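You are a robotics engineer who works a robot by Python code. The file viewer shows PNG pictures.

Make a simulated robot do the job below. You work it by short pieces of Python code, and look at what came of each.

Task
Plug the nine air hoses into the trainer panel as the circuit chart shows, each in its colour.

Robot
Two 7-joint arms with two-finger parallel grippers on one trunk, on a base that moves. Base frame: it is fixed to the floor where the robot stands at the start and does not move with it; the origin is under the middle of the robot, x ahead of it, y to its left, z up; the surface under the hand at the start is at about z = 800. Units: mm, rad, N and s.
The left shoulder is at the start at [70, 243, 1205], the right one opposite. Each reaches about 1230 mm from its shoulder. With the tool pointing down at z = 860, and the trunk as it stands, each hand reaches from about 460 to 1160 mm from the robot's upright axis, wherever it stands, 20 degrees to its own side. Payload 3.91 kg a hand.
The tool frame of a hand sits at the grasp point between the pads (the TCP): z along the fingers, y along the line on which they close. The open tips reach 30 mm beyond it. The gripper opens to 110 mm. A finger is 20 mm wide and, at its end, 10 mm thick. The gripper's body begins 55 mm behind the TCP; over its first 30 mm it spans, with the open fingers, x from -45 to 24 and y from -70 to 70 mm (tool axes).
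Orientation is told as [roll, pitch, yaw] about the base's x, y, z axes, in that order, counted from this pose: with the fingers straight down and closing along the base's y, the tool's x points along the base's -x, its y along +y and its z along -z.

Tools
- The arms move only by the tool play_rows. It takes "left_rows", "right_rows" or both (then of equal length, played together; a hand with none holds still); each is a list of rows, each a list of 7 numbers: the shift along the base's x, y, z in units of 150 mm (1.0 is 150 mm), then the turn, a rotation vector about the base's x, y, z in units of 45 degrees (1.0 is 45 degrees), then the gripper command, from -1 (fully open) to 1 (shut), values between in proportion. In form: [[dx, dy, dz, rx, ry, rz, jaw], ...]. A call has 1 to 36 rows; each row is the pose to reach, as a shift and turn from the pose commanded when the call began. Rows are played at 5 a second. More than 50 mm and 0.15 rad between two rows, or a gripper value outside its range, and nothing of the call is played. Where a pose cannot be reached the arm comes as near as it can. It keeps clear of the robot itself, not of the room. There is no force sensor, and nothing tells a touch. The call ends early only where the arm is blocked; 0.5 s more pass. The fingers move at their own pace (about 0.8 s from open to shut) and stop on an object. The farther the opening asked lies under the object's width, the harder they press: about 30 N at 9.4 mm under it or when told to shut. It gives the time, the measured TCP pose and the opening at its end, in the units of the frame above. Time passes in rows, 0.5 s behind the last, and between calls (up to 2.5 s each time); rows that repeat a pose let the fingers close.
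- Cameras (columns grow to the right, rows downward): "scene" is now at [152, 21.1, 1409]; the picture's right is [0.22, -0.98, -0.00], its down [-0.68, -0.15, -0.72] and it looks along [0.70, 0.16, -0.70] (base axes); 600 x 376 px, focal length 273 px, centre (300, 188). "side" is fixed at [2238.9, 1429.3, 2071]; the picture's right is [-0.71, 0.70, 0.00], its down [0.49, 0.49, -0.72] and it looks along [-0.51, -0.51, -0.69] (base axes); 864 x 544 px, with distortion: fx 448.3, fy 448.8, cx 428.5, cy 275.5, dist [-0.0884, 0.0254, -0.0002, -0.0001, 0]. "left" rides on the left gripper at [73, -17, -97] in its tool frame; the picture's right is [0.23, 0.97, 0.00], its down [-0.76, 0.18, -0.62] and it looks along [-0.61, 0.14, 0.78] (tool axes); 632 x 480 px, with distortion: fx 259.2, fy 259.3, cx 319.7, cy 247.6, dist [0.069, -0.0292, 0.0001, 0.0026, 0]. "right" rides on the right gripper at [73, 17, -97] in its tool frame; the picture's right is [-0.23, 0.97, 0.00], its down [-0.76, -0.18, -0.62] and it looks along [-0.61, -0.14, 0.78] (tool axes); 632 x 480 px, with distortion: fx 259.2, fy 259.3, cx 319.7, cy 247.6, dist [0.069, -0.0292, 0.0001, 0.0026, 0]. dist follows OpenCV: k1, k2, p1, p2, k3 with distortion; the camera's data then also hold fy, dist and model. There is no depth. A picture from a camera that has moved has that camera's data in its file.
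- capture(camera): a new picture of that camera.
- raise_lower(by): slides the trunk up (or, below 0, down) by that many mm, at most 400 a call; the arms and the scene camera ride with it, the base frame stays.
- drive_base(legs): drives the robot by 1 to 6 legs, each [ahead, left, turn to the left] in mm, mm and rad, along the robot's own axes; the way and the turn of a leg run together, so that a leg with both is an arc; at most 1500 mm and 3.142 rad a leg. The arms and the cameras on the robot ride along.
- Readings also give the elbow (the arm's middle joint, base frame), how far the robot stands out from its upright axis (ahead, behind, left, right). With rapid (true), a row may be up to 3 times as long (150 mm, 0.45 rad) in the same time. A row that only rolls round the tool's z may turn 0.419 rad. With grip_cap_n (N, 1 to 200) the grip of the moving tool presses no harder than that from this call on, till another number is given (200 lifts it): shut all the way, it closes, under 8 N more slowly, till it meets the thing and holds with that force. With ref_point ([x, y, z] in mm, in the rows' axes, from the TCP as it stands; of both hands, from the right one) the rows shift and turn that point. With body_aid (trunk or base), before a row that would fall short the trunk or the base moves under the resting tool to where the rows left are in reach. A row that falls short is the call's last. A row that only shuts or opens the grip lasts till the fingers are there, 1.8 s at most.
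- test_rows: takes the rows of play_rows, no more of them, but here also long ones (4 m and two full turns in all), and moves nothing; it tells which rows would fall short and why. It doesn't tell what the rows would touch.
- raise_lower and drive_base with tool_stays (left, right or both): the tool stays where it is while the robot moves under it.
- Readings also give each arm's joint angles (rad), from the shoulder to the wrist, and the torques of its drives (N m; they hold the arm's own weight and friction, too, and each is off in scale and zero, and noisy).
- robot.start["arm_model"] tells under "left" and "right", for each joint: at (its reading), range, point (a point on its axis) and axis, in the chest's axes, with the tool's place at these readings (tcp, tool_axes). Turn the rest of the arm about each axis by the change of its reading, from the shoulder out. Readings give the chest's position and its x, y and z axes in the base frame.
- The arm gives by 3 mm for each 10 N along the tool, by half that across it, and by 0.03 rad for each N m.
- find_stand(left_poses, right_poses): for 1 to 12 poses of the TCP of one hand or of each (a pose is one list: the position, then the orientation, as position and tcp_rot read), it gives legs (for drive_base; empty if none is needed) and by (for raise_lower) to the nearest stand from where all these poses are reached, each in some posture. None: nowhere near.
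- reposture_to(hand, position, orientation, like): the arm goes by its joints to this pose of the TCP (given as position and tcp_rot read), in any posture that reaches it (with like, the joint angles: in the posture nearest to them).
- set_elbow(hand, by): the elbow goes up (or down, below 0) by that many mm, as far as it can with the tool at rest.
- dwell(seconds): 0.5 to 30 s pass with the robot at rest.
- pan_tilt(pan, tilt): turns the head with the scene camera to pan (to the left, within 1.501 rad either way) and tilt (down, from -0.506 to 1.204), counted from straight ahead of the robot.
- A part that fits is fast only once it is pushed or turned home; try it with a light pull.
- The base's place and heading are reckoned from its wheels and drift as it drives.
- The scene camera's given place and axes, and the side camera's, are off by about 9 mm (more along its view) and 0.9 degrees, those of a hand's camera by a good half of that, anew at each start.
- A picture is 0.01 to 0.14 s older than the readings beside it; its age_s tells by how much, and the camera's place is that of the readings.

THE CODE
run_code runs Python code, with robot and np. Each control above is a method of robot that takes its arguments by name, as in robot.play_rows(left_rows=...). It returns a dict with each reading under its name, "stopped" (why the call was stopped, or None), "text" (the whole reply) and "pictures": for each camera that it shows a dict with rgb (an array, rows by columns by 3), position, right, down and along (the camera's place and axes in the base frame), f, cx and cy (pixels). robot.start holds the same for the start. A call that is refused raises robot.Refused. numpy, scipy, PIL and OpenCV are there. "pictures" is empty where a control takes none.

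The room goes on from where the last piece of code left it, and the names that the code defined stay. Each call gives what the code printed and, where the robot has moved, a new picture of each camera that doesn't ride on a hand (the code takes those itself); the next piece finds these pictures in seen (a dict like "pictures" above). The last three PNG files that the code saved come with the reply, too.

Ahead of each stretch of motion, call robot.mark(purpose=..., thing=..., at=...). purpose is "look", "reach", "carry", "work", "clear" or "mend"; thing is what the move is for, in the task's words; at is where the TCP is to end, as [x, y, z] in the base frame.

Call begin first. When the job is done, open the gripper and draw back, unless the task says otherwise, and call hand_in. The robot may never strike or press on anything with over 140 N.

Request:
begin()

```text
The code runs in /workdir/runs/start0.
t: 0.0
left_position: [662.9, 415.5, 1226.3]
left_tcp_rot: [0.0, 0.001, 0.0]
left_gripper_width: 109.8
left_joint angles: [1.491, 1.145, -1.03, 1.955, 1.717, -2.011, 0.833]
left_joint torques: [28.71, 3.03, 11.28, 0.02, 0.32, -0.37, 0.05]
left_elbow: [322.3, 720.7, 1204.6]
right_position: [722.9, -267.9, 1269.7]
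right_tcp_rot: [-0.001, 0.003, 0.0]
right_gripper_width: 109.9
right_joint angles: [1.641, 0.864, -1.147, 1.834, -1.396, 2.012, -2.122]
right_joint torques: [40.87, 0.65, 14.27, -0.76, 0.1, 0.03, -0.35]
right_elbow: [444.8, -632.3, 1249.9]
trunk travel left (down, up): [-650.0, 290.0]
robot x, y, heading: [0.6, -2.7, -0.003]
stands out: [787.0, 270.0, 817.0, 725.0]
chest position: [11.0, 1.8, 1203.2]
chest axes: [[1.0, 0.0, -0.0089], [0.0, 1.0, -0.001], [0.0089, 0.001, 1.0]]
head pan, tilt: [0.216, 0.763]
at 0 s; pictures: scene, side
```

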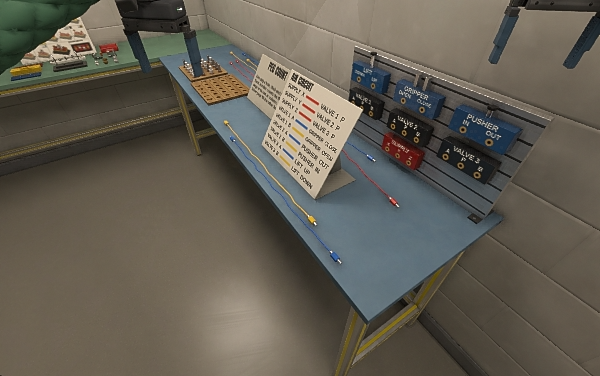

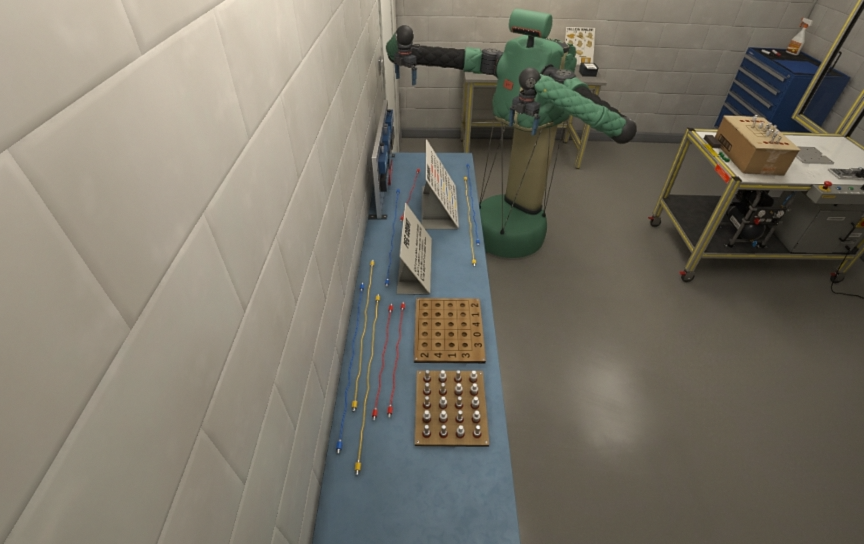

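```python
from PIL import Image
import cv2, json
print(robot.start.keys())
for k,v in robot.start.items():
    if k not in ('pictures','text'): print(k, v)
P=robot.start['pictures']
for k,v in P.items():
    print(k,{a:b for a,b in v.items() if a!='rgb'})
def save(img,name,box=None,s=1):
    im=Image.fromarray(img)
    if box: im=im.crop(box)
    if s!=1: im=im.resize((int(im.width*s),int(im.height*s)),Image.LANCZOS)
    im.save(name)
save(P['scene']['rgb'],'a.png',(200,30,560,290),4)
save(P['side']['rgb'],'b.png',(300,90,560,490),3.5)
```

```text
dict_keys(['stopped', 'text', 't', 'left_position', 'left_tcp_rot', 'left_gripper_width', 'left_joint angles', 'left_joint torques', 'left_elbow', 'right_position', 'right_tcp_rot', 'right_gripper_width', 'right_joint angles', 'right_joint torques', 'right_elbow', 'trunk travel left (down, up)', 'robot x, y, heading', 'stands out', 'chest position', 'chest axes', 'head pan, tilt', 'pictures', 'arm_model'])
stopped None
t 0.0
left_position [662.9, 415.5, 1226.3]
left_tcp_rot [0.0, 0.001, 0.0]
left_gripper_width 109.8
left_joint angles [1.491, 1.145, -1.03, 1.955, 1.717, -2.011, 0.833]
left_joint torques [28.71, 3.03, 11.28, 0.02, 0.32, -0.37, 0.05]
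left_elbow [322.3, 720.7, 1204.6]
right_position [722.9, -267.9, 1269.7]
right_tcp_rot [-0.001, 0.003, 0.0]
right_gripper_width 109.9
right_joint angles [1.641, 0.864, -1.147, 1.834, -1.396, 2.012, -2.122]
right_joint torques [40.87, 0.65, 14.27, -0.76, 0.1, 0.03, -0.35]
right_elbow [444.8, -632.3, 1249.9]
trunk travel left (down, up) [-650.0, 290.0]
robot x, y, heading [0.6, -2.7, -0.003]
stands out [787.0, 270.0, 817.0, 725.0]
chest position [11.0, 1.8, 1203.2]
chest axes [[1.0, 0.0, -0.0089], [0.0, 1.0, -0.001], [0.0089, 0.001, 1.0]]
head pan, tilt [0.216, 0.763]
arm_model {'left': {'at': [1.49034, 1.14459, -1.02957, 1.95459, 1.71758, -2.01097, 0.83287], 'range': [[-1.15192, 2.96706], [-0.40143, 2.56563], [-2.56563, 2.56563], [0.03491, 2.51327], [-2.86234, 2.86234], [-2.00713, 2.00713], [-3.00197, 3.00197]], 'point': [[59.3, 154.7, 1.4], [59.3, 241.3, 1.5], [126.2, 389.1, -3.1], [312.5, 720.6, 3.0], [434.2, 640.0, 77.9], [638.4, 412.6, 225.6], [639.3, 412.7, 170.6]], 'axis': [[0.0, -1.0, -0.001], [0.0715, -0.001, 0.9974], [-0.4123, -0.9106, 0.0287], [0.4066, -0.2121, -0.8886], [-0.6016, 0.6699, -0.4351], [-0.7397, -0.6728, -0.0132], [-0.0166, -0.0014, 0.9999]], 'slides': [False, False, False, False, False, False, False], 'tcp': [641.5, 412.9, 35.6], 'tool_axes': [[-0.9999, 0.0, -0.0166], [-0.0001, 1.0, 0.0014], [0.0166, 0.0014, -0.9999]]}, 'right': {'at': [1.63974, 0.86307, -1.14668, 1.83486, -1.39714, 2.01236, -2.12232], 'range': [[-1.15192, 2.96706], [-0.40143, 2.56563], [-2.56563, 2.56563], [0.03491, 2.51327], [-2.86234, 2.86234], [-2.00713, 2.00713], [-3.00197, 3.00197]], 'point': [[59.3, -157.0, 1.1], [59.3, -243.7, 1.0], [164.4, -366.9, 9.1], [434.2, -632.6, 45.2], [538.4, -531.2, 121.1], [696.7, -269.8, 269.0], [697.6, -269.8, 214.0]], 'axis': [[0.0, -1.0, -0.001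], [0.0778, 0.001, -0.997], [0.6481, -0.7599, 0.0498], [-0.3827, -0.2684, 0.884], [0.4665, 0.7698, 0.4356], [-0.8516, 0.524, -0.0141], [0.0168, 0.0005, -0.9999]], 'slides': [False, False, False, False, False, False, False], 'tcp': [699.9, -269.7, 79.0], 'tool_axes': [[-0.9999, 0.0, -0.0168], [0.0, 1.0, 0.0005], [0.0168, 0.0005, -0.9999]]}}
scene {'position': array([ 152. ,   21.1, 1409. ]), 'right': array([ 0.2154, -0.9765, -0.001 ]), 'down': array([-0.6805, -0.1494, -0.7174]), 'along': array([ 0.7004,  0.1552, -0.6967]), 'f': 273.3, 'cx': 300.0, 'cy': 188.0, 'age_s': 0.024}
right {'position': array([ 649.8, -249.4, 1368.9]), 'right': array([ 0.2265,  0.974 , -0.002 ]), 'down': array([ 0.7621, -0.1759,  0.6231]), 'along': array([ 0.6066, -0.1427, -0.7821]), 'f': 259.2, 'cx': 319.7, 'cy': 247.6, 'fy': 259.3, 'dist': array([ 0.069 , -0.0292,  0.0001,  0.0026,  0.    ]), 'model': 'radial', 'age_s': 0.032}
left {'position': array([ 590.5,  397.8, 1324.4]), 'right': array([-0.2283,  0.9736,  0.0011]), 'down': array([0.7623, 0.178 , 0.6222]), 'along': array([ 0.6056,  0.1429, -0.7829]), 'f': 259.2, 'cx': 319.7, 'cy': 247.6, 'fy': 259.3, 'dist': array([ 0.069 , -0.0292,  0.0001,  0.0026,  0.    ]), 'model': 'radial', 'age_s': 0.045}
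side {'position': array([2238.9, 1429.3, 2071. ]), 'right': array([-0.7092,  0.705 ,  0.    ]), 'down': array([ 0.4878,  0.4907, -0.722 ]), 'along': array([-0.509 , -0.512 , -0.6919]), 'f': 448.3, 'cx': 428.5, 'cy': 275.5, 'fy': 448.8, 'dist': array([-0.0884,  0.0254, -0.0002, -0.0001,  0.    ]), 'model': 'radial', 'age_s': 0.026}
at 0 s; pictures: a.png, b.png
```

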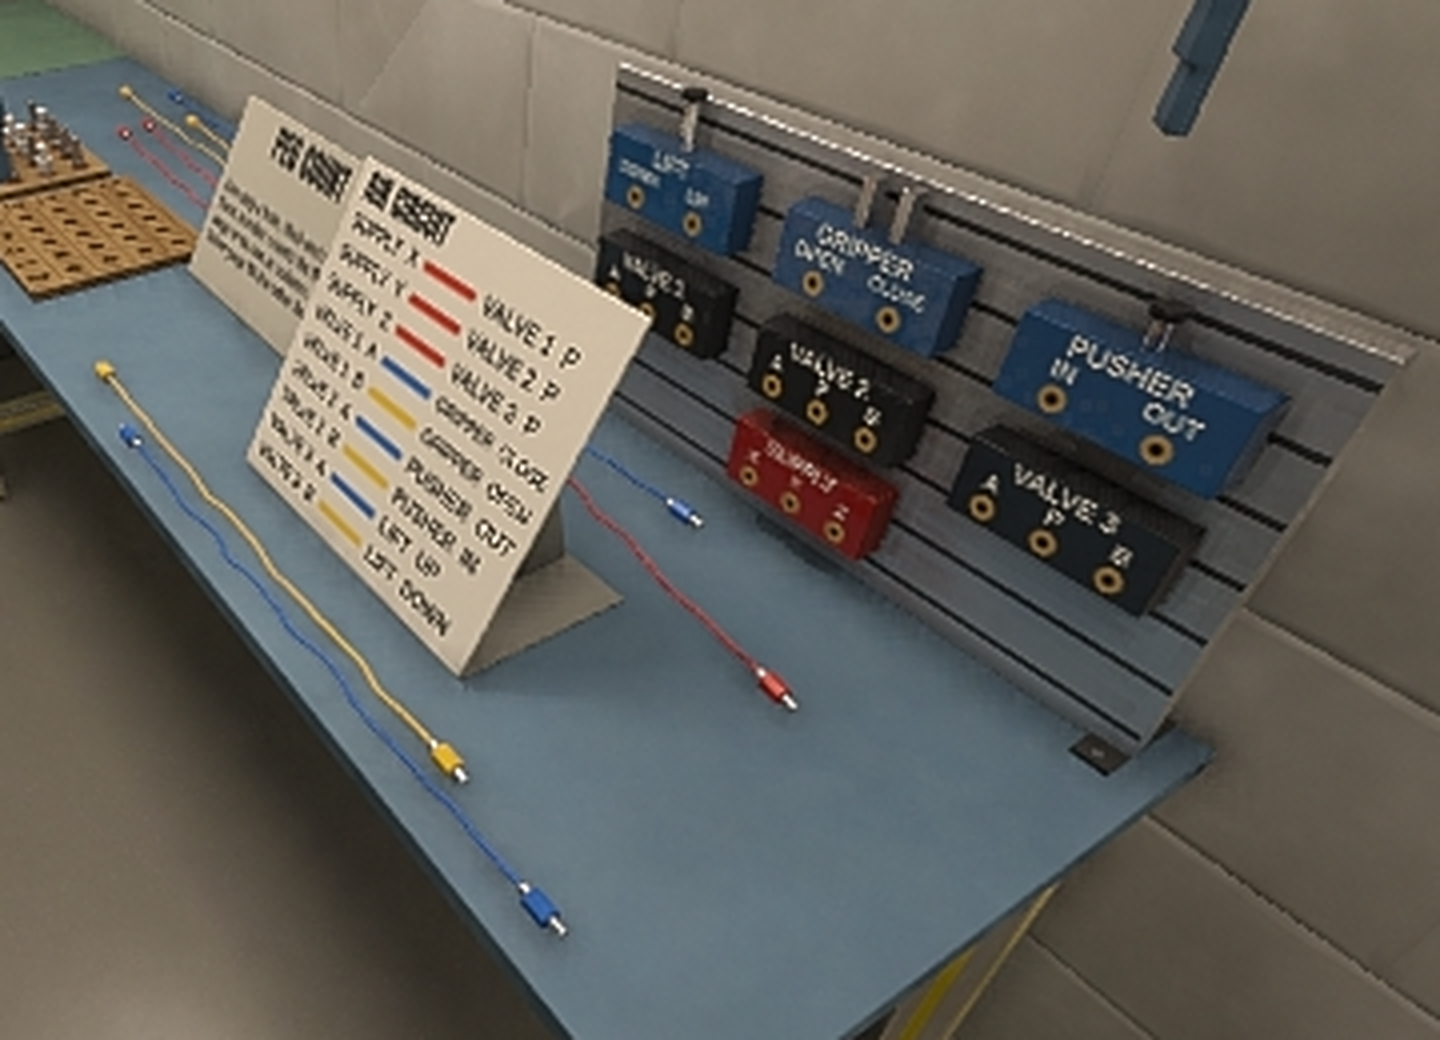

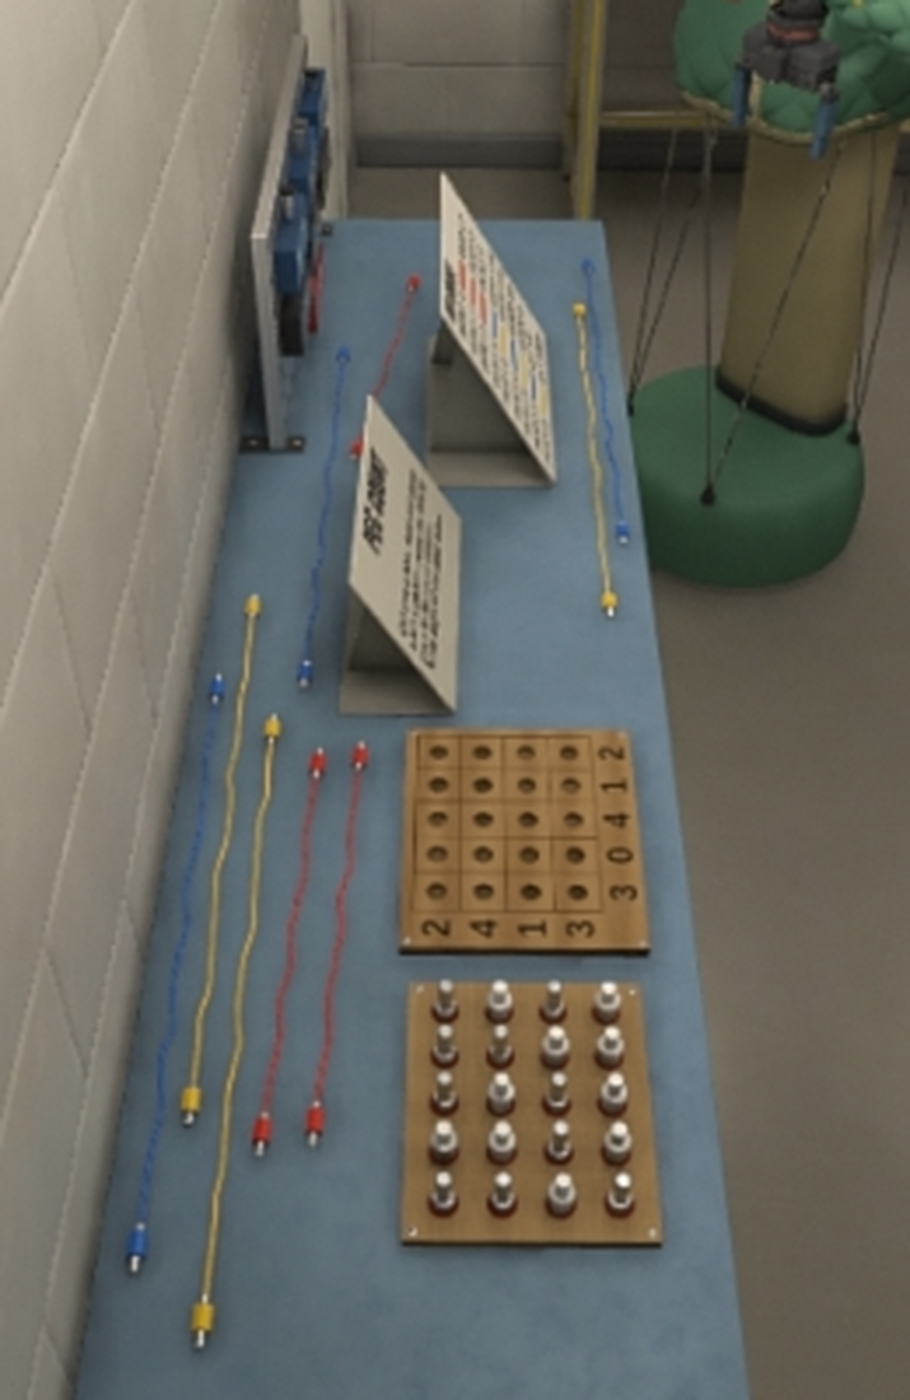

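```python
save(P['left']['rgb'],'a.png',None,2)
save(P['right']['rgb'],'b.png',None,2)
save(P['scene']['rgb'],'c.png',(255,60,370,205),9)
```

```text
at 0 s; pictures: a.png, b.png, c.png
```

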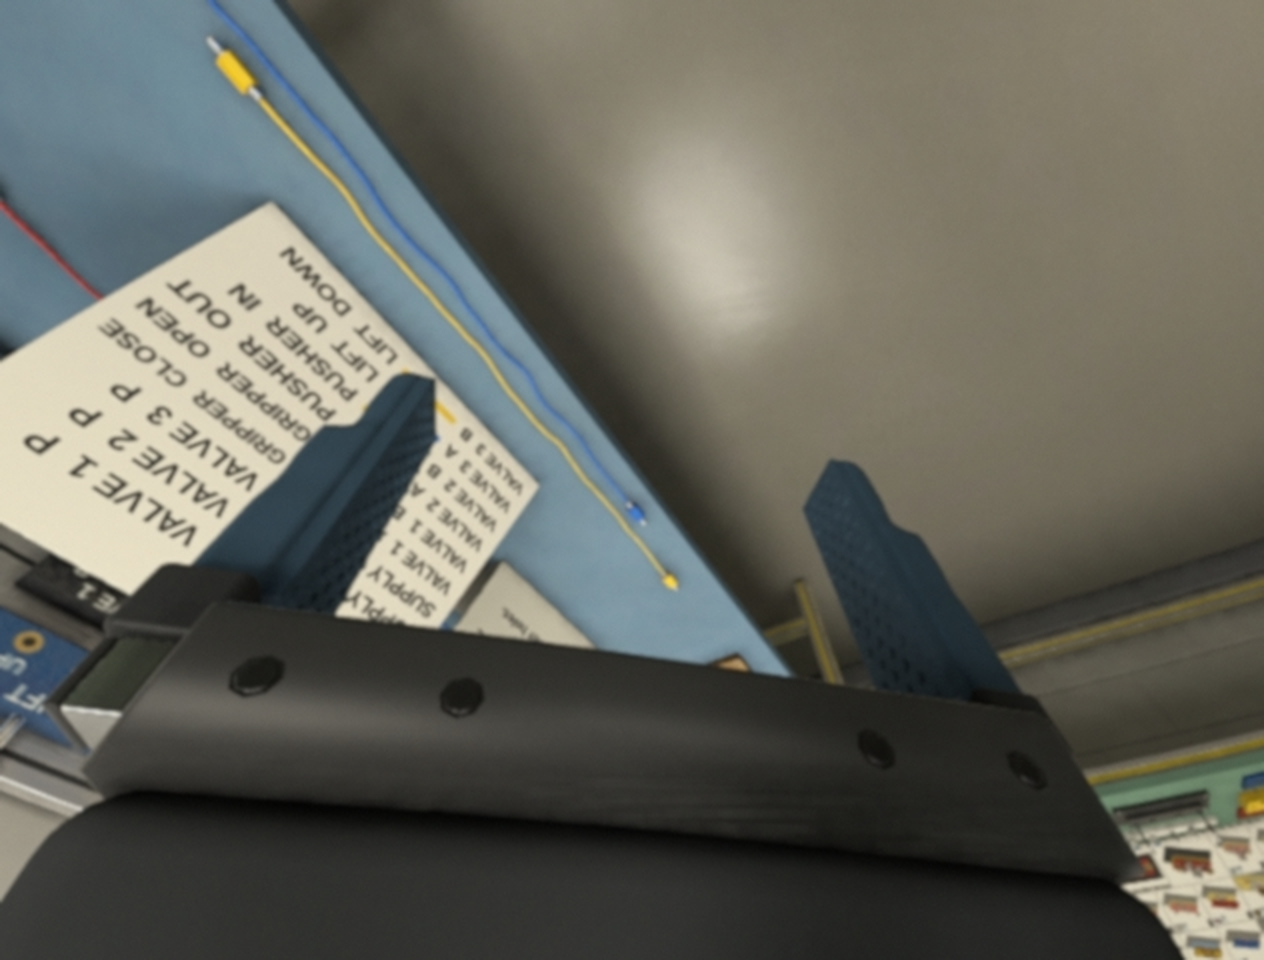

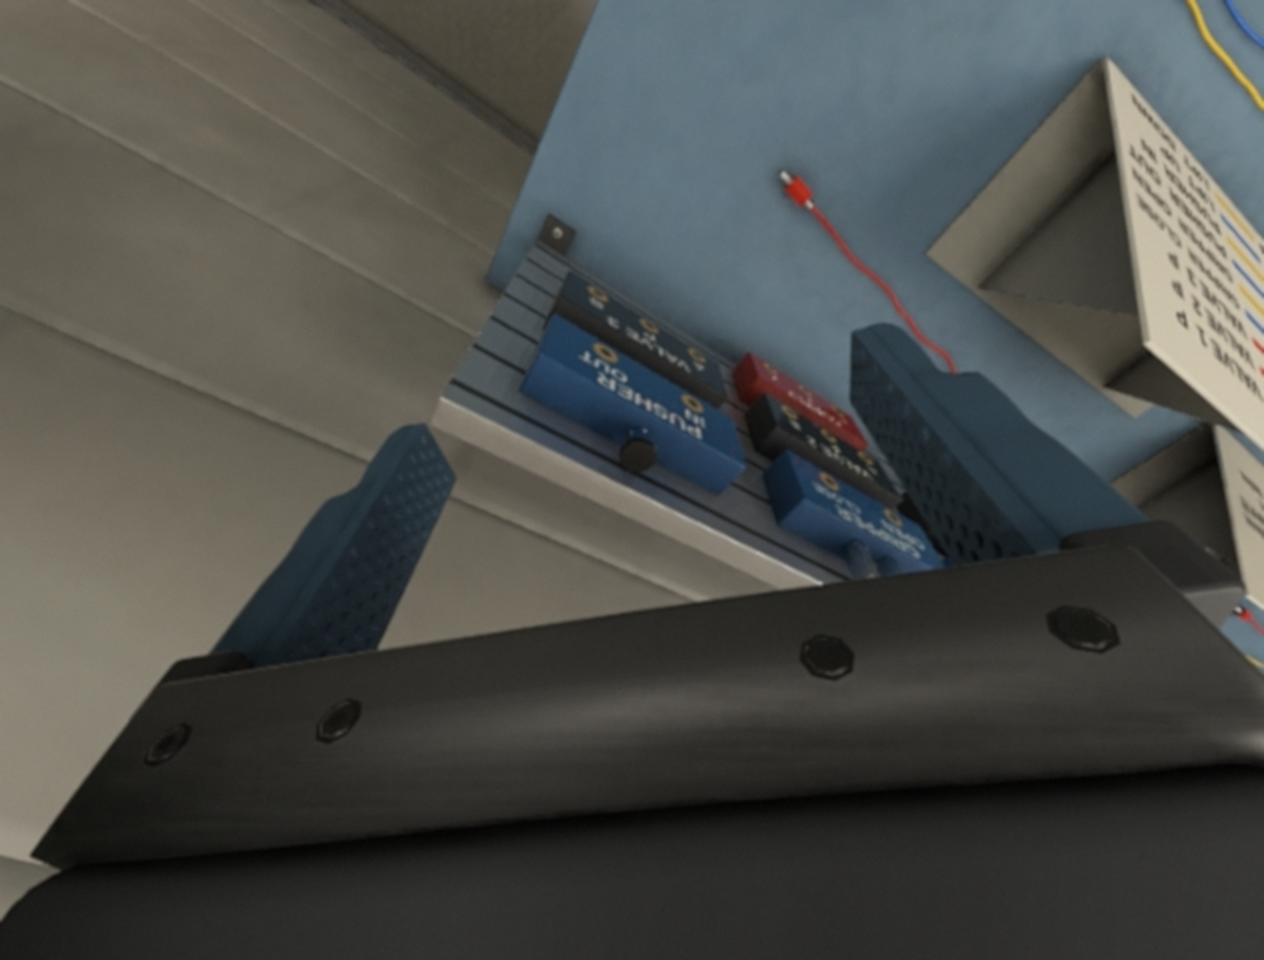

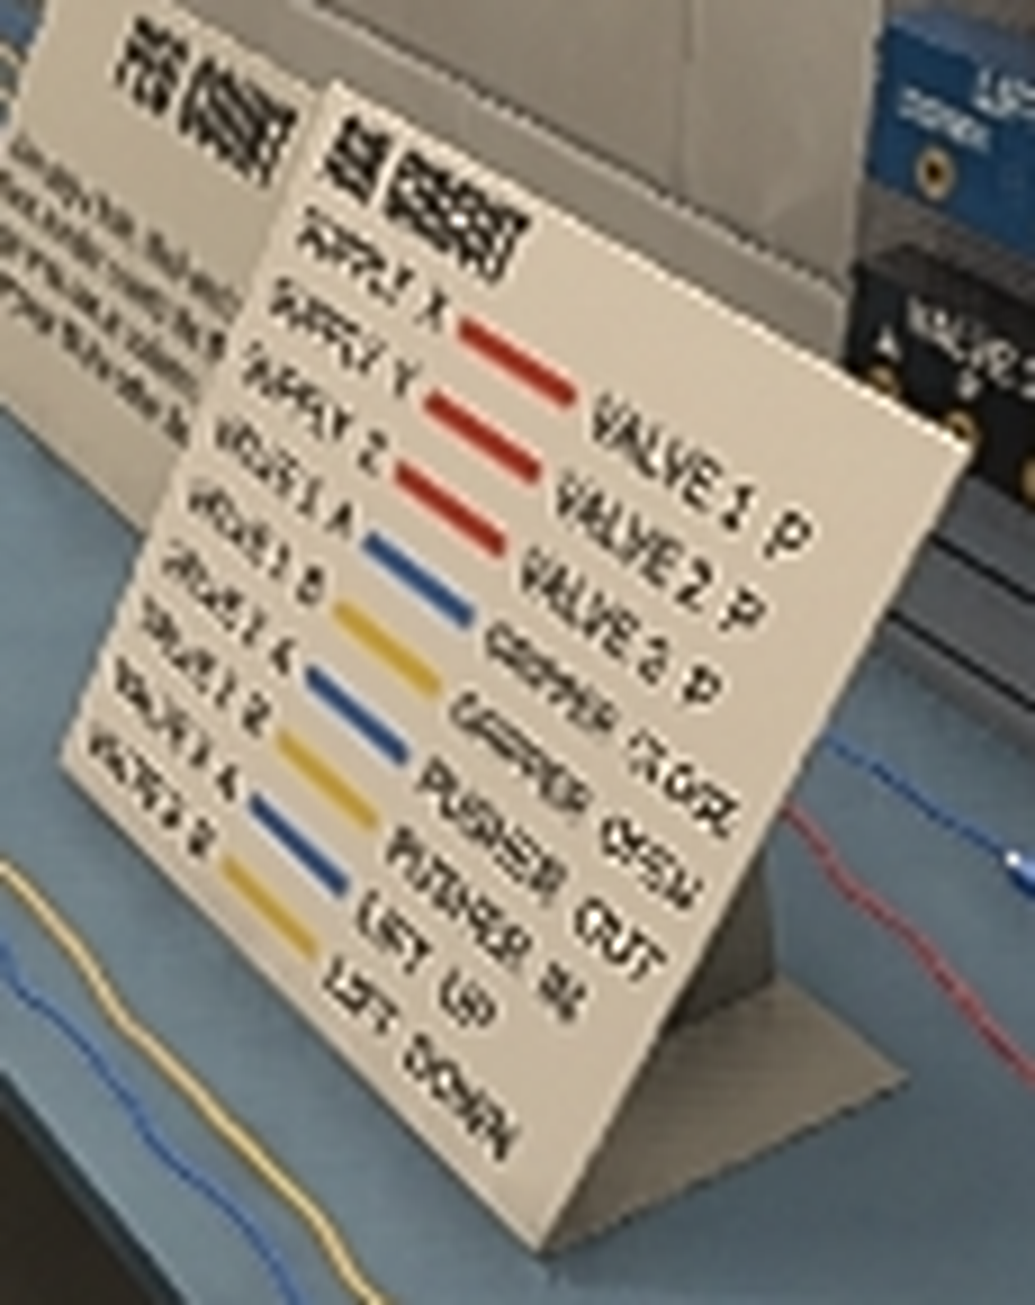

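```python
def Kd(c):
    K=np.array([[c['f'],0,c['cx']],[0,c.get('fy',c['f']),c['cy']],[0,0,1.]])
    d=np.array(c['dist'],float) if 'dist' in c else np.zeros(5)
    return K,d
def Rc(c): return np.stack([c['right'],c['down'],c['along']],1)
def ray(c,u,v):
    K,d=Kd(c)
    p=cv2.undistortPointsIter(np.array([[[u,v]]],float),K,d,None,None,(3,100,1e-9))[0,0]
    r=Rc(c)@np.array([p[0],p[1],1.]); return np.array(c['position'],float),r/np.linalg.norm(r)
def onz(c,u,v,z):
    o,r=ray(c,u,v); return o+r*(z-o[2])/r[2]
def proj(c,p):
    K,d=Kd(c); p=np.atleast_2d(np.array(p,float))
    q=(p-c['position'])@Rc(c)
    return cv2.projectPoints(q.reshape(-1,1,3),np.zeros(3),np.zeros(3),K,d)[0].reshape(-1,2)
def tri(obs):
    A=np.zeros((3,3));b=np.zeros(3);rs=[]
    for c,u,v in obs:
        o,r=ray(c,u,v);M=np.eye(3)-np.outer(r,r);A+=M;b+=M@o;rs.append((o,M))
    p=np.linalg.solve(A,b);return p,[round(float(np.linalg.norm(M@(p-o))),1) for o,M in rs]
np.set_printoptions(precision=1,suppress=True,linewidth=160)
S,D,L,R=P['scene'],P['side'],P['left'],P['right']
sc=lambda x,y:(S,200+x/4-.5,30+y/4-.5)
sd=lambda x,y:(D,300+x/3.5-.5,90+y/3.5-.5)
lf=lambda x,y:(L,x/2-.5,y/2-.5)
rt=lambda x,y:(R,x/2-.5,y/2-.5)
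pts={'red plug':[sc(775,688),sd(414,283),rt(798,191)],
'yel plug':[sc(448,760),sd(579,310),lf(236,72)],
'blue plug':[sc(540,908),sd(588,266)],
'yel far':[sc(104,371),sd(609,601),lf(670,581)],
'blue far':[sc(130,435),sd(623,532),lf(636,513)],
'blue2':[sc(682,511),sd(343,354)],
'chart FR':[sc(463,677),lf(273,202),rt(1107,59)],
'chart FL':[sc(247,459),lf(540,486),sd(555,483)],
'chart TR':[sc(649,315),sd(443,174),rt(1146,346)],
'chart TL':[sc(370,156),sd(441,320)],
'chart BR':[sc(624,599),rt(928,254)],
'peg TL':[sc(250,96),sd(351,580)],
'panel TR':[sc(1412,358),rt(441,400)],
'panel TL':[sc(619,65),sd(268,238)],
'push out':[sc(1155,450),rt(605,353)],
'push in':[sc(1051,398),rt(692,403)],
'V3B':[sc(1107,580),rt(598,294)],
'V3A':[sc(982,507),rt(698,356)],
'grip close':[sc(888,319),rt(828,481)],
'lift up':[sc(692,223),lf(28,642)],
'table corner':[sc(1214,750),rt(486,279)],
}
for k,o in pts.items(): print(k,*tri(o))
print('table corner near',onz(S,366,321,800), onz(*sd(603,220),800))
```

```text
red plug [ 766.1 -131.1  804.7] [2.7, 2.7, 3.4]
yel plug [651.8  99.3 803.9] [8.0, 6.4, 10.7]
blue plug [535.   18.9 804.3] [1.9, 1.9]
yel far [1114.6  565.2  803.3] [17.3, 3.7, 16.9]
blue far [1003.6  490.1  802.2] [15.3, 5.0, 15.3]
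blue2 [976.8 -59.7 802. ] [4.7, 4.7]
chart FR [736.9 109.  803.3] [11.7, 12.3, 9.7]
chart FL [989.7 362.6 801.5] [15.0, 14.6, 4.9]
chart TR [ 839.2    6.2 1062.2] [6.1, 2.2, 5.0]
chart TL [1087.4  254.8 1048.7] [1.5, 1.5]
chart BR [850.2  -9.2 800.1] [6.0, 6.0]
peg TL [1431.4  476.9  976.4] [8.3, 8.3]
panel TR [ 757.3 -382.4 1117.3] [2.4, 2.4]
panel TL [1180.3   52.8 1111.6] [7.4, 7.4]
push out [ 787.1 -305.3 1028.3] [1.7, 1.7]
push in [ 838.  -254.9 1027.4] [0.1, 0.1]
V3B [ 774.6 -313.5  936.4] [1.2, 1.2]
V3A [ 844.3 -245.1  934.2] [1.4, 1.4]
grip close [ 932.  -161.7 1025.9] [3.2, 3.2]
lift up [1078.8  -24.3 1031.3] [12.2, 12.2]
table corner [ 774.4 -443.8  797.7] [1.8, 1.8]
table corner near [397.2 -68.2 800. ] [398.8 -65.5 800. ]
at 0 s; pictures: none, as the robot has not moved
```

```python
import time
def st(p): p=np.array(p,float); return np.array([(p[0]+p[1])/2**.5,(p[0]-p[1])/2**.5,p[2]])
H={'blue near':[(588,266),(623,532)],'yel near':[(579,310),(609,601)],'red near':[(414,283),(355,449)],'blue2':[(343,354),(306,672)],
'blue far':[(217,688),(136,1247)],'yelA':[(254,605),(190,1102)],'yelB':[(273,727),(203,1320)],'redA':[(318,763),(262,1133)],'redB':[(361,756),(315,1122)]}
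for k,(a,b) in H.items():
    A=st(onz(*sd(*a),808));B=st(onz(*sd(*b),808));print(k,A,B,np.linalg.norm(A-B).round())
for n,a in {'front edge':(603,220),'fe2':(745,1395),'fe3':(660,700),'back':(240,450),'back2':(78,1395),'back3':(170,800),'pegFL':(455,712),'pegBL':(339,712),'chartFL':(555,485),'chartBL':(428,485),'board':(407,729),'board2':(650,950),'board3':(661,1245),'b4':(403,1243),'foot':(303,444),'foot2':(243,444)}.items(): print(n,st(onz(*sd(*a),800)))
print(st(tri([sc(250,96),sd(351,580)])[0]))
save(D['rgb'],'a.png',(350,100,490,300),6)
save(R['rgb'],'b.png',(360,60,440,130),12)
save(L['rgb'],'c.png',(85,5,155,65),12)
```

```text
blue near [399.7 363.9 808. ] [1057.9  360.   808. ] 658.0
yel near [530.5 385.6 808. ] [1188.4  386.9  808. ] 658.0
red near [452.9 636.9 808. ] [883.7 707.4 808. ] 437.0
blue2 [652.3 736.1 808. ] [1311.3  743.3  808. ] 659.0
blue far [1337.5  842.9  808. ] [2002.2  840.2  808. ] 665.0
yelA [1196.8  813.9  808. ] [1863.9  810.4  808. ] 667.0
yelB [1398.2  773.9  808. ] [2064.3  776.6  808. ] 666.0
redA [1451.6  720.5  808. ] [1894.2  742.7  808. ] 443.0
redB [1441.2  674.3  808. ] [1882.9  696.3  808. ] 442.0
front edge [235.7 328.3 800. ]
fe2 [2121.3  340.4  800. ]
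fe3 [1347.2  339.3  800. ]
back [875.1 864.3 800. ]
back2 [2123.8  871.2  800. ]
back3 [1498.4  876.6  800. ]
pegFL [1366.7  572.1  800. ]
pegBL [1367.1  702.7  800. ]
chartFL [951.4 440.9 800. ]
chartBL [952.  608.3 800. ]
board [1393.1  625.5  800. ]
board2 [1690.3  380.5  800. ]
board3 [1994.4  396.5  800. ]
b4 [1992.4  615.3  800. ]
foot [861.5 779.7 800. ]
foot2 [861.4 861.6 800. ]
[1349.4  674.9  976.4]
at 0 s; pictures: a.png, b.png, c.png
```

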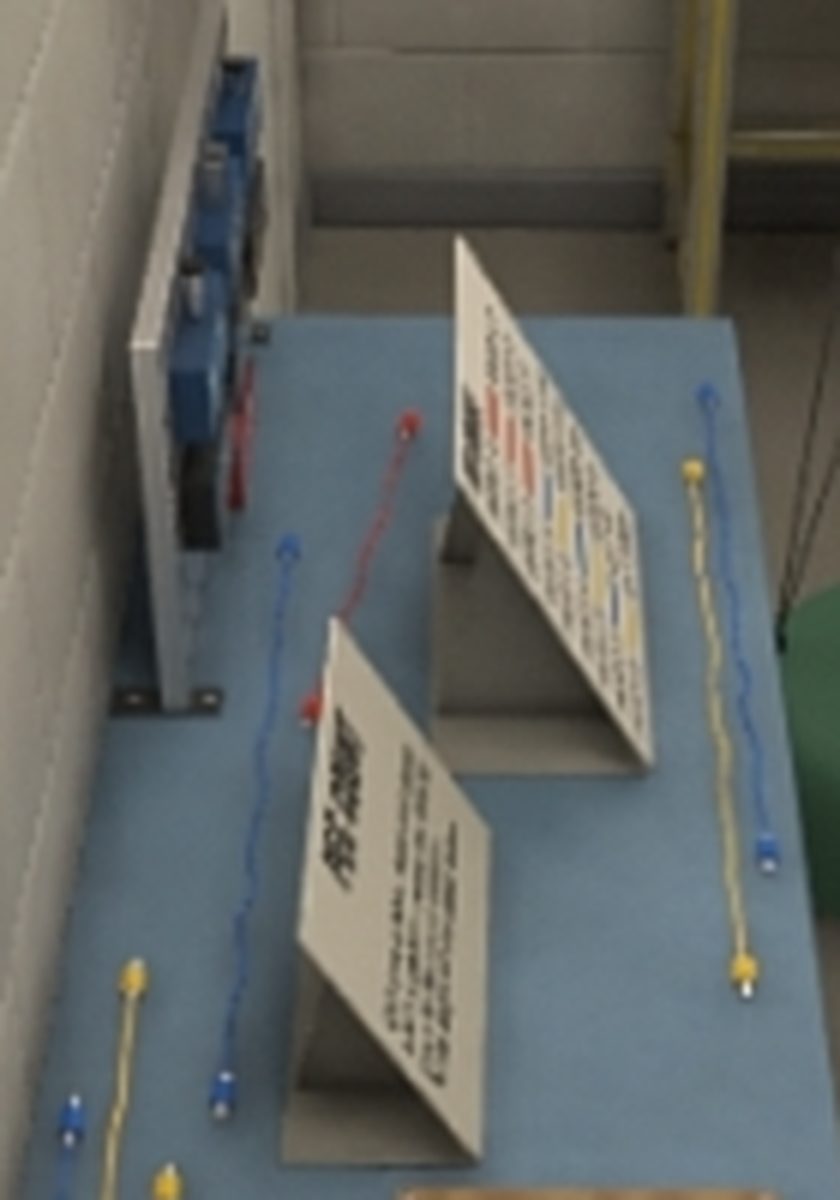

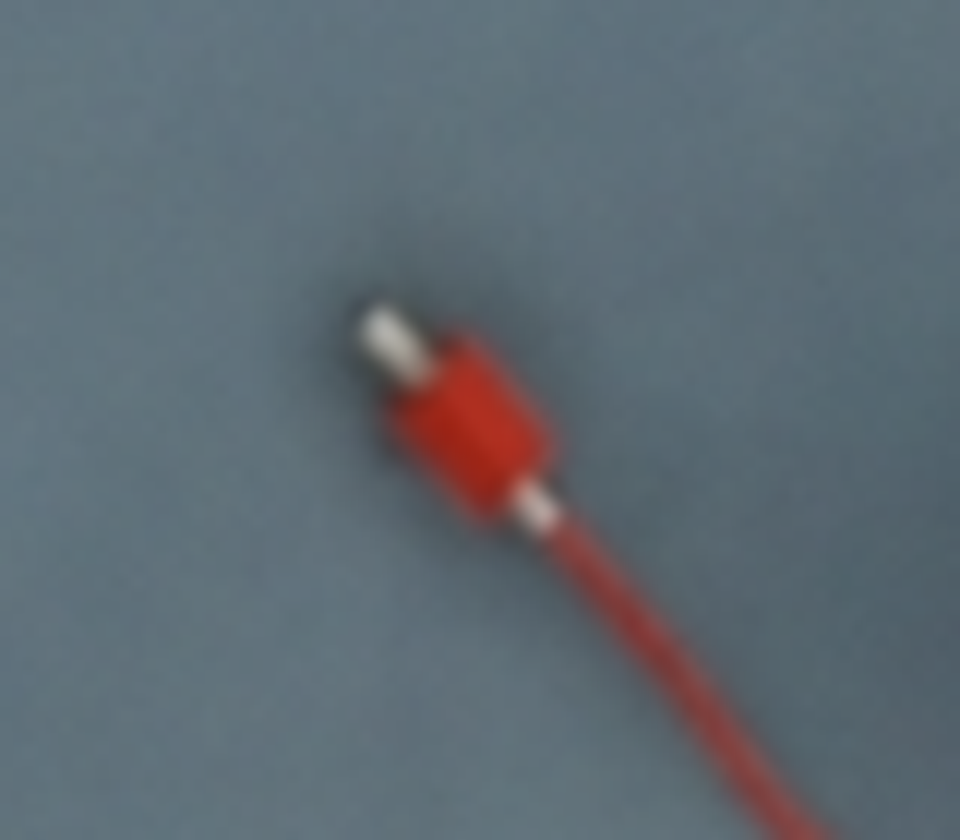

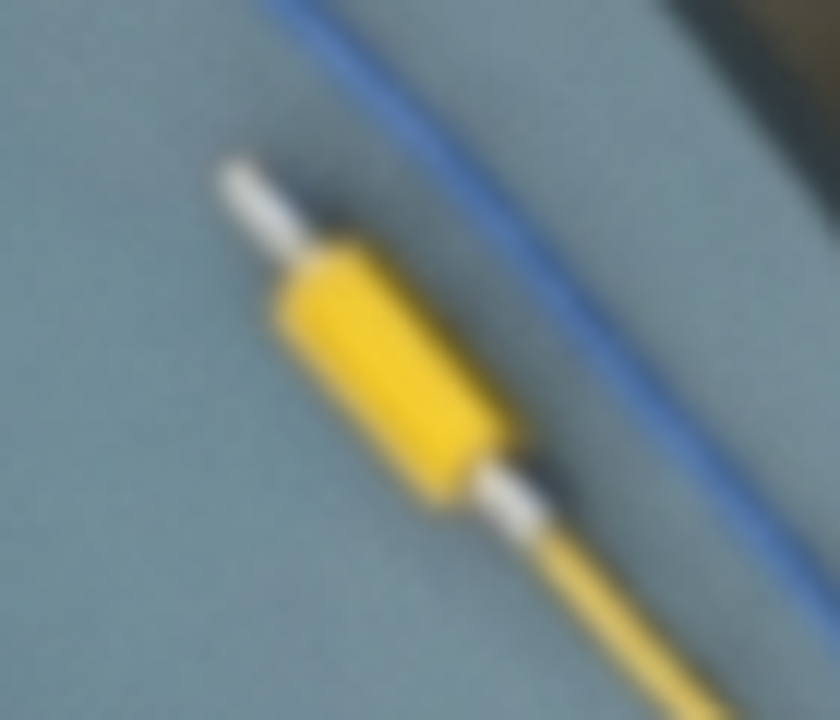

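```python
save(S['rgb'],'a.png',(330,180,600,376),4)
save(D['rgb'],'b.png',(370,0,650,270),4.5)
save(D['rgb'],'c.png',(290,230,430,544),4.5)
```

```text
at 0 s; pictures: a.png, b.png, c.png
```

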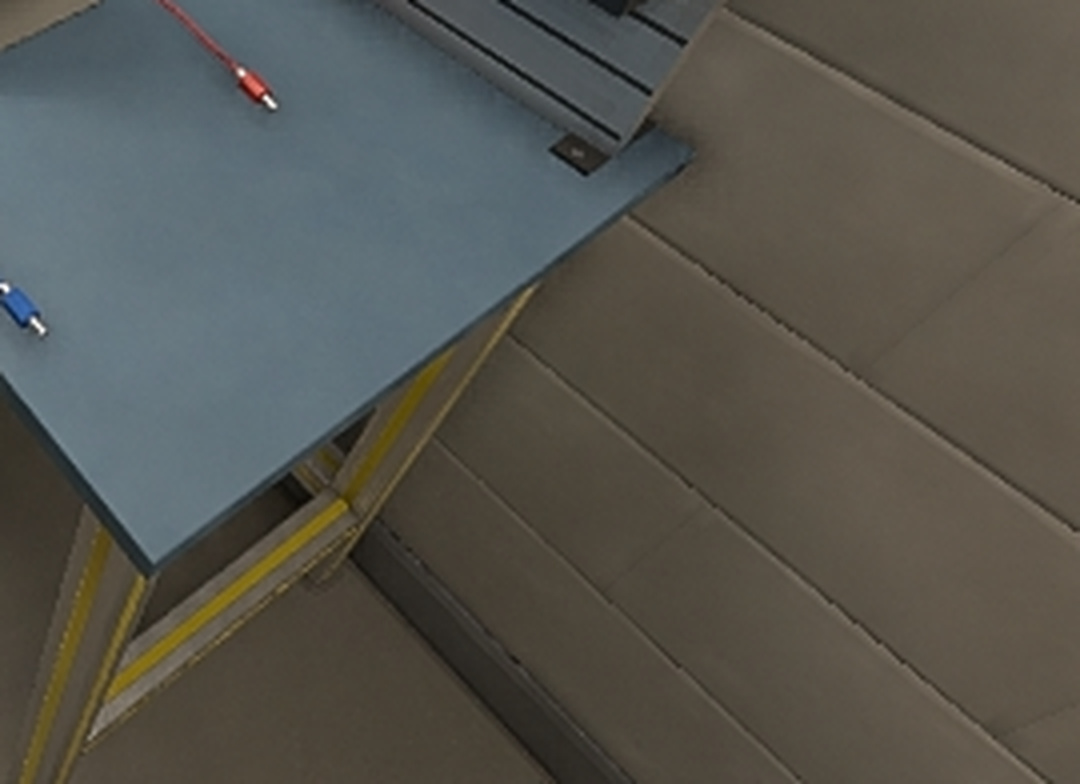

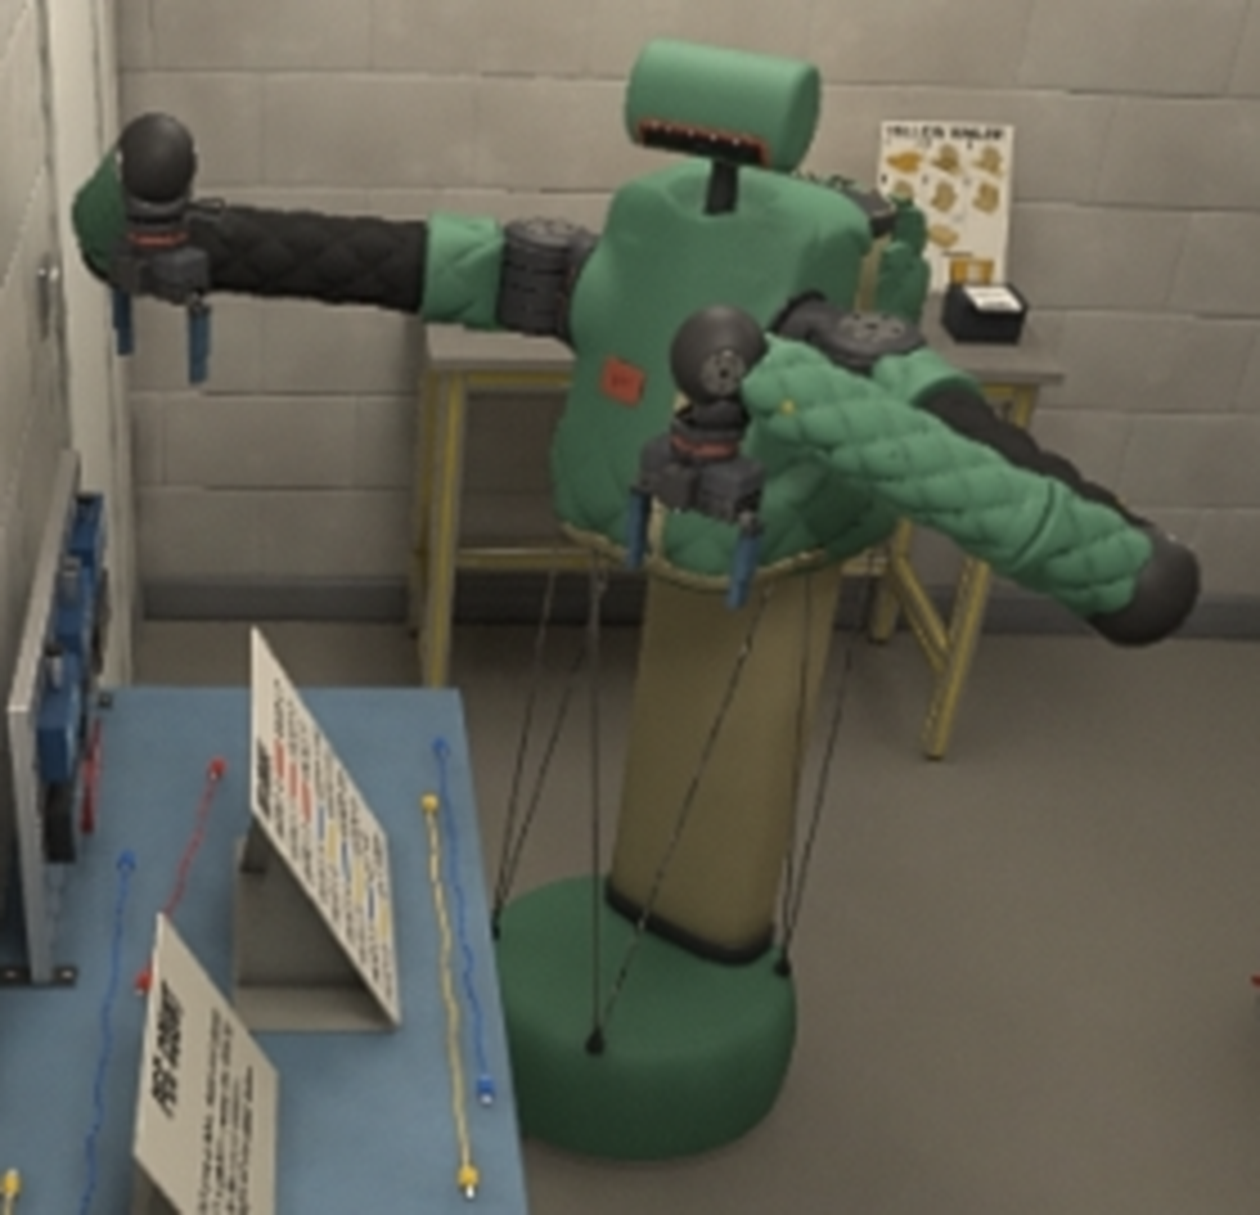

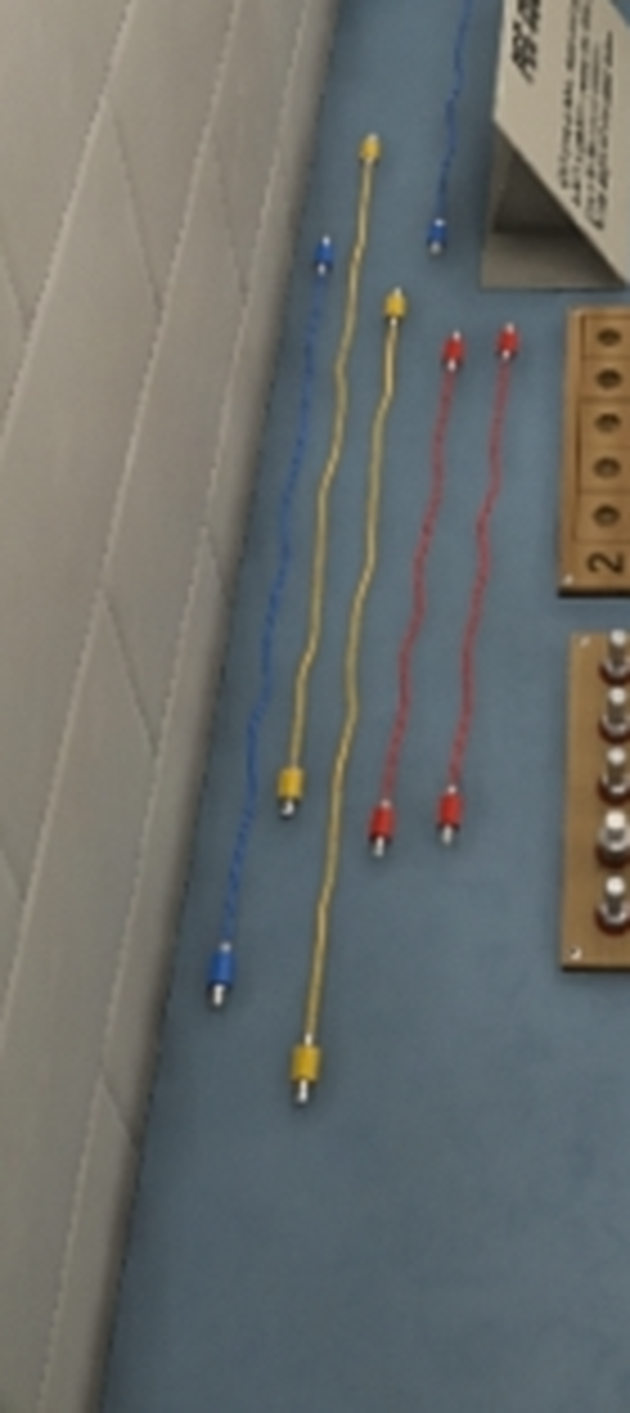

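```python
f1=lambda x,y:(S,330+x/4-.5,180+y/4-.5)
for a in [(360,565),(555,780),(315,588)]: print('skirting foot',st(onz(*f1(*a),0)))
print(st(onz(*rt(530,175),0)),st(onz(*rt(300,5),0)))
f2=lambda x,y:(D,370+x/4.5-.5,y/4.5-.5)
for a in [(133,622),(135,680),(640,1160)]: print('floor',st(onz(*f2(*a),0)))
dist=np.linalg.norm(np.array([650,415,1420])-D['position']); print(dist, (765-672)/4.5*dist/448*0.93, 'per px',dist/448/4.5)
# wall seam lines: triangulate plane using scene & right
def line_plane(c,p,q):
    o,r1=ray(c,*p);_,r2=ray(c,*q);n=np.cross(r1,r2);return o,n/np.linalg.norm(n)
for a in [(725,12),(1078,200),(628,217),(1078,532),(510,335),(1005,780),(440,440),(800,780)]:
    o,r=ray(*f1(*a)); so=st(o);sr=st(r); print(a,[ (so+sr*(T-so[1])/sr[1]).round() for T in (870,900)])
for a in [(0,305),(360,460),(0,78),(470,335),(75,0),(490,265)]:
    o,r=ray(*rt(*a)); so=st(o);sr=st(r); print('R',a,[ (so+sr*(T-so[1])/sr[1]).round() for T in (870,900)])
```

```text
skirting foot [236.5 862.8   0. ]
skirting foot [-28.1 861.9  -0. ]
skirting foot [247.9 795.3   0. ]
[164.  917.6   0. ] [-315.8  899.8    0. ]
floor [-1544.7   877.5     0. ]
floor [-1279.5   859.4     0. ]
floor [247.1  -2.8   0. ]
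1994.2940354922591 85.55877536196702 per px 0.9892331525259223
(725, 12) [array([273., 870., 900.]), array([279., 900., 880.])]
(1078, 200) [array([ 77., 870., 907.]), array([ 75., 900., 888.])]
(628, 217) [array([243., 870., 701.]), array([248., 900., 674.])]
(1078, 532) [array([-49., 870., 708.]), array([-56., 900., 681.])]
(510, 335) [array([259., 870., 501.]), array([264., 900., 466.])]
(1005, 780) [array([-150.,  870.,  481.]), array([-160.,  900.,  446.])]
(440, 440) [array([252., 870., 301.]), array([257., 900., 258.])]
(800, 780) [array([-107.,  870.,  306.]), array([-116.,  900.,  264.])]
R (0, 305) [array([  71.,  870., 1116.]), array([  44.,  900., 1084.])]
R (360, 460) [array([ 236.,  870., 1117.]), array([ 230.,  900., 1085.])]
R (0, 78) [array([-96., 870., 908.]), array([-144.,  900.,  849.])]
R (470, 335) [array([247., 870., 911.]), array([243., 900., 853.])]
R (75, 0) [array([-202.,  870.,  694.]), array([-264.,  900.,  608.])]
R (490, 265) [array([225., 870., 735.]), array([217., 900., 654.])]
at 0 s; pictures: none, as the robot has not moved
```

```python
from scipy.spatial.transform import Rotation as Rot, Slerp
from scipy.optimize import least_squares
r=robot.test_rows(left_rows=[[0,0,-0.3,0,0,0,-1],[0,0,-1,0,-0.6,0,-1]])
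print(r)
R0=np.diag([-1.,1,-1])
def Rtool(rpy): return Rot.from_euler('xyz',rpy).as_matrix()@R0
def tool_cam(c,pos,rpy):
    Rt=Rtool(rpy); d=dict(c); d['position']=Rt.T@(c['position']-np.array(pos))
    for k in ('right','down','along'): d[k]=Rt.T@c[k]
    return d
LT=tool_cam(L,robot.start['left_position'],robot.start['left_tcp_rot']);RT=tool_cam(R,robot.start['right_position'],robot.start['right_tcp_rot'])
np.set_printoptions(precision=3)
for c in (LT,RT): print(c['position'],c['right'],c['down'],c['along'])
np.set_printoptions(precision=1)
def onplane(c,u,v,ax,val):
    o,r=ray(c,u,v); return o+r*(val-o[ax])/r[ax]
for a in [(215,603),(1040,710),(85,770),(1140,872),(165,565),(1035,697)]: print('L',a,onplane(LT,a[0]/2,a[1]/2,2,-55),onplane(LT,a[0]/2,a[1]/2,0,24))
for a in [(435,380),(437,440),(805,510),(830,460)]: print('L finger',a,onplane(LT,a[0]/2,a[1]/2,2,30))
for a in [(430,425),(455,478),(852,330),(850,400)]: print('R finger',a,onplane(RT,a[0]/2,a[1]/2,2,30))
save(L['rgb'],'a.png',(70,170,250,320),6)
save(L['rgb'],'b.png',(380,215,540,375),6)
save(S['rgb'],'c.png',(100,0,220,85),9)
```

```text
{'stopped': None, 'text': 'every row is in reach', 'every row is in reach': '', 'pictures': {}}
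[ 72.498 -17.7   -98.028] [ 0.228  0.974 -0.001] [-0.762  0.178 -0.623] [-0.606  0.143  0.782]
[ 73.397  18.401 -98.999] [-0.227  0.974  0.   ] [-0.76  -0.177 -0.625] [-0.609 -0.142  0.78 ]
L (215, 603) [ 10.8 -56.8 -55. ] [ 24.  -48.4 -64.2]
L (1040, 710) [ 12.7  57.9 -55. ] [ 24.   43.6 -63.1]
L (85, 770) [-41.8 -89.6 -55. ] [ 24.  -48.2 -79.8]
L (1140, 872) [-41.8 125.9 -55. ] [ 24.   43.2 -79.8]
L (165, 565) [ 16.8 -60.6 -55. ] [ 24.  -55.  -60.6]
L (1035, 697) [ 15.6  54.9 -55. ] [ 24.   44.2 -61.3]
L finger (435, 380) [ -1.  -56.2  30. ]
L finger (437, 440) [-20.2 -55.9  30. ]
L finger (805, 510) [-20.6  58.7  30. ]
L finger (830, 460) [-0.9 57.6 30. ]
R finger (430, 425) [ 11.3 -57.5  30. ]
R finger (455, 478) [ -7.7 -59.   30. ]
R finger (852, 330) [12.3 58.7 30. ]
R finger (850, 400) [-7.7 58.8 30. ]
at 0 s; pictures: scene, side, a.png, b.png, c.png
```

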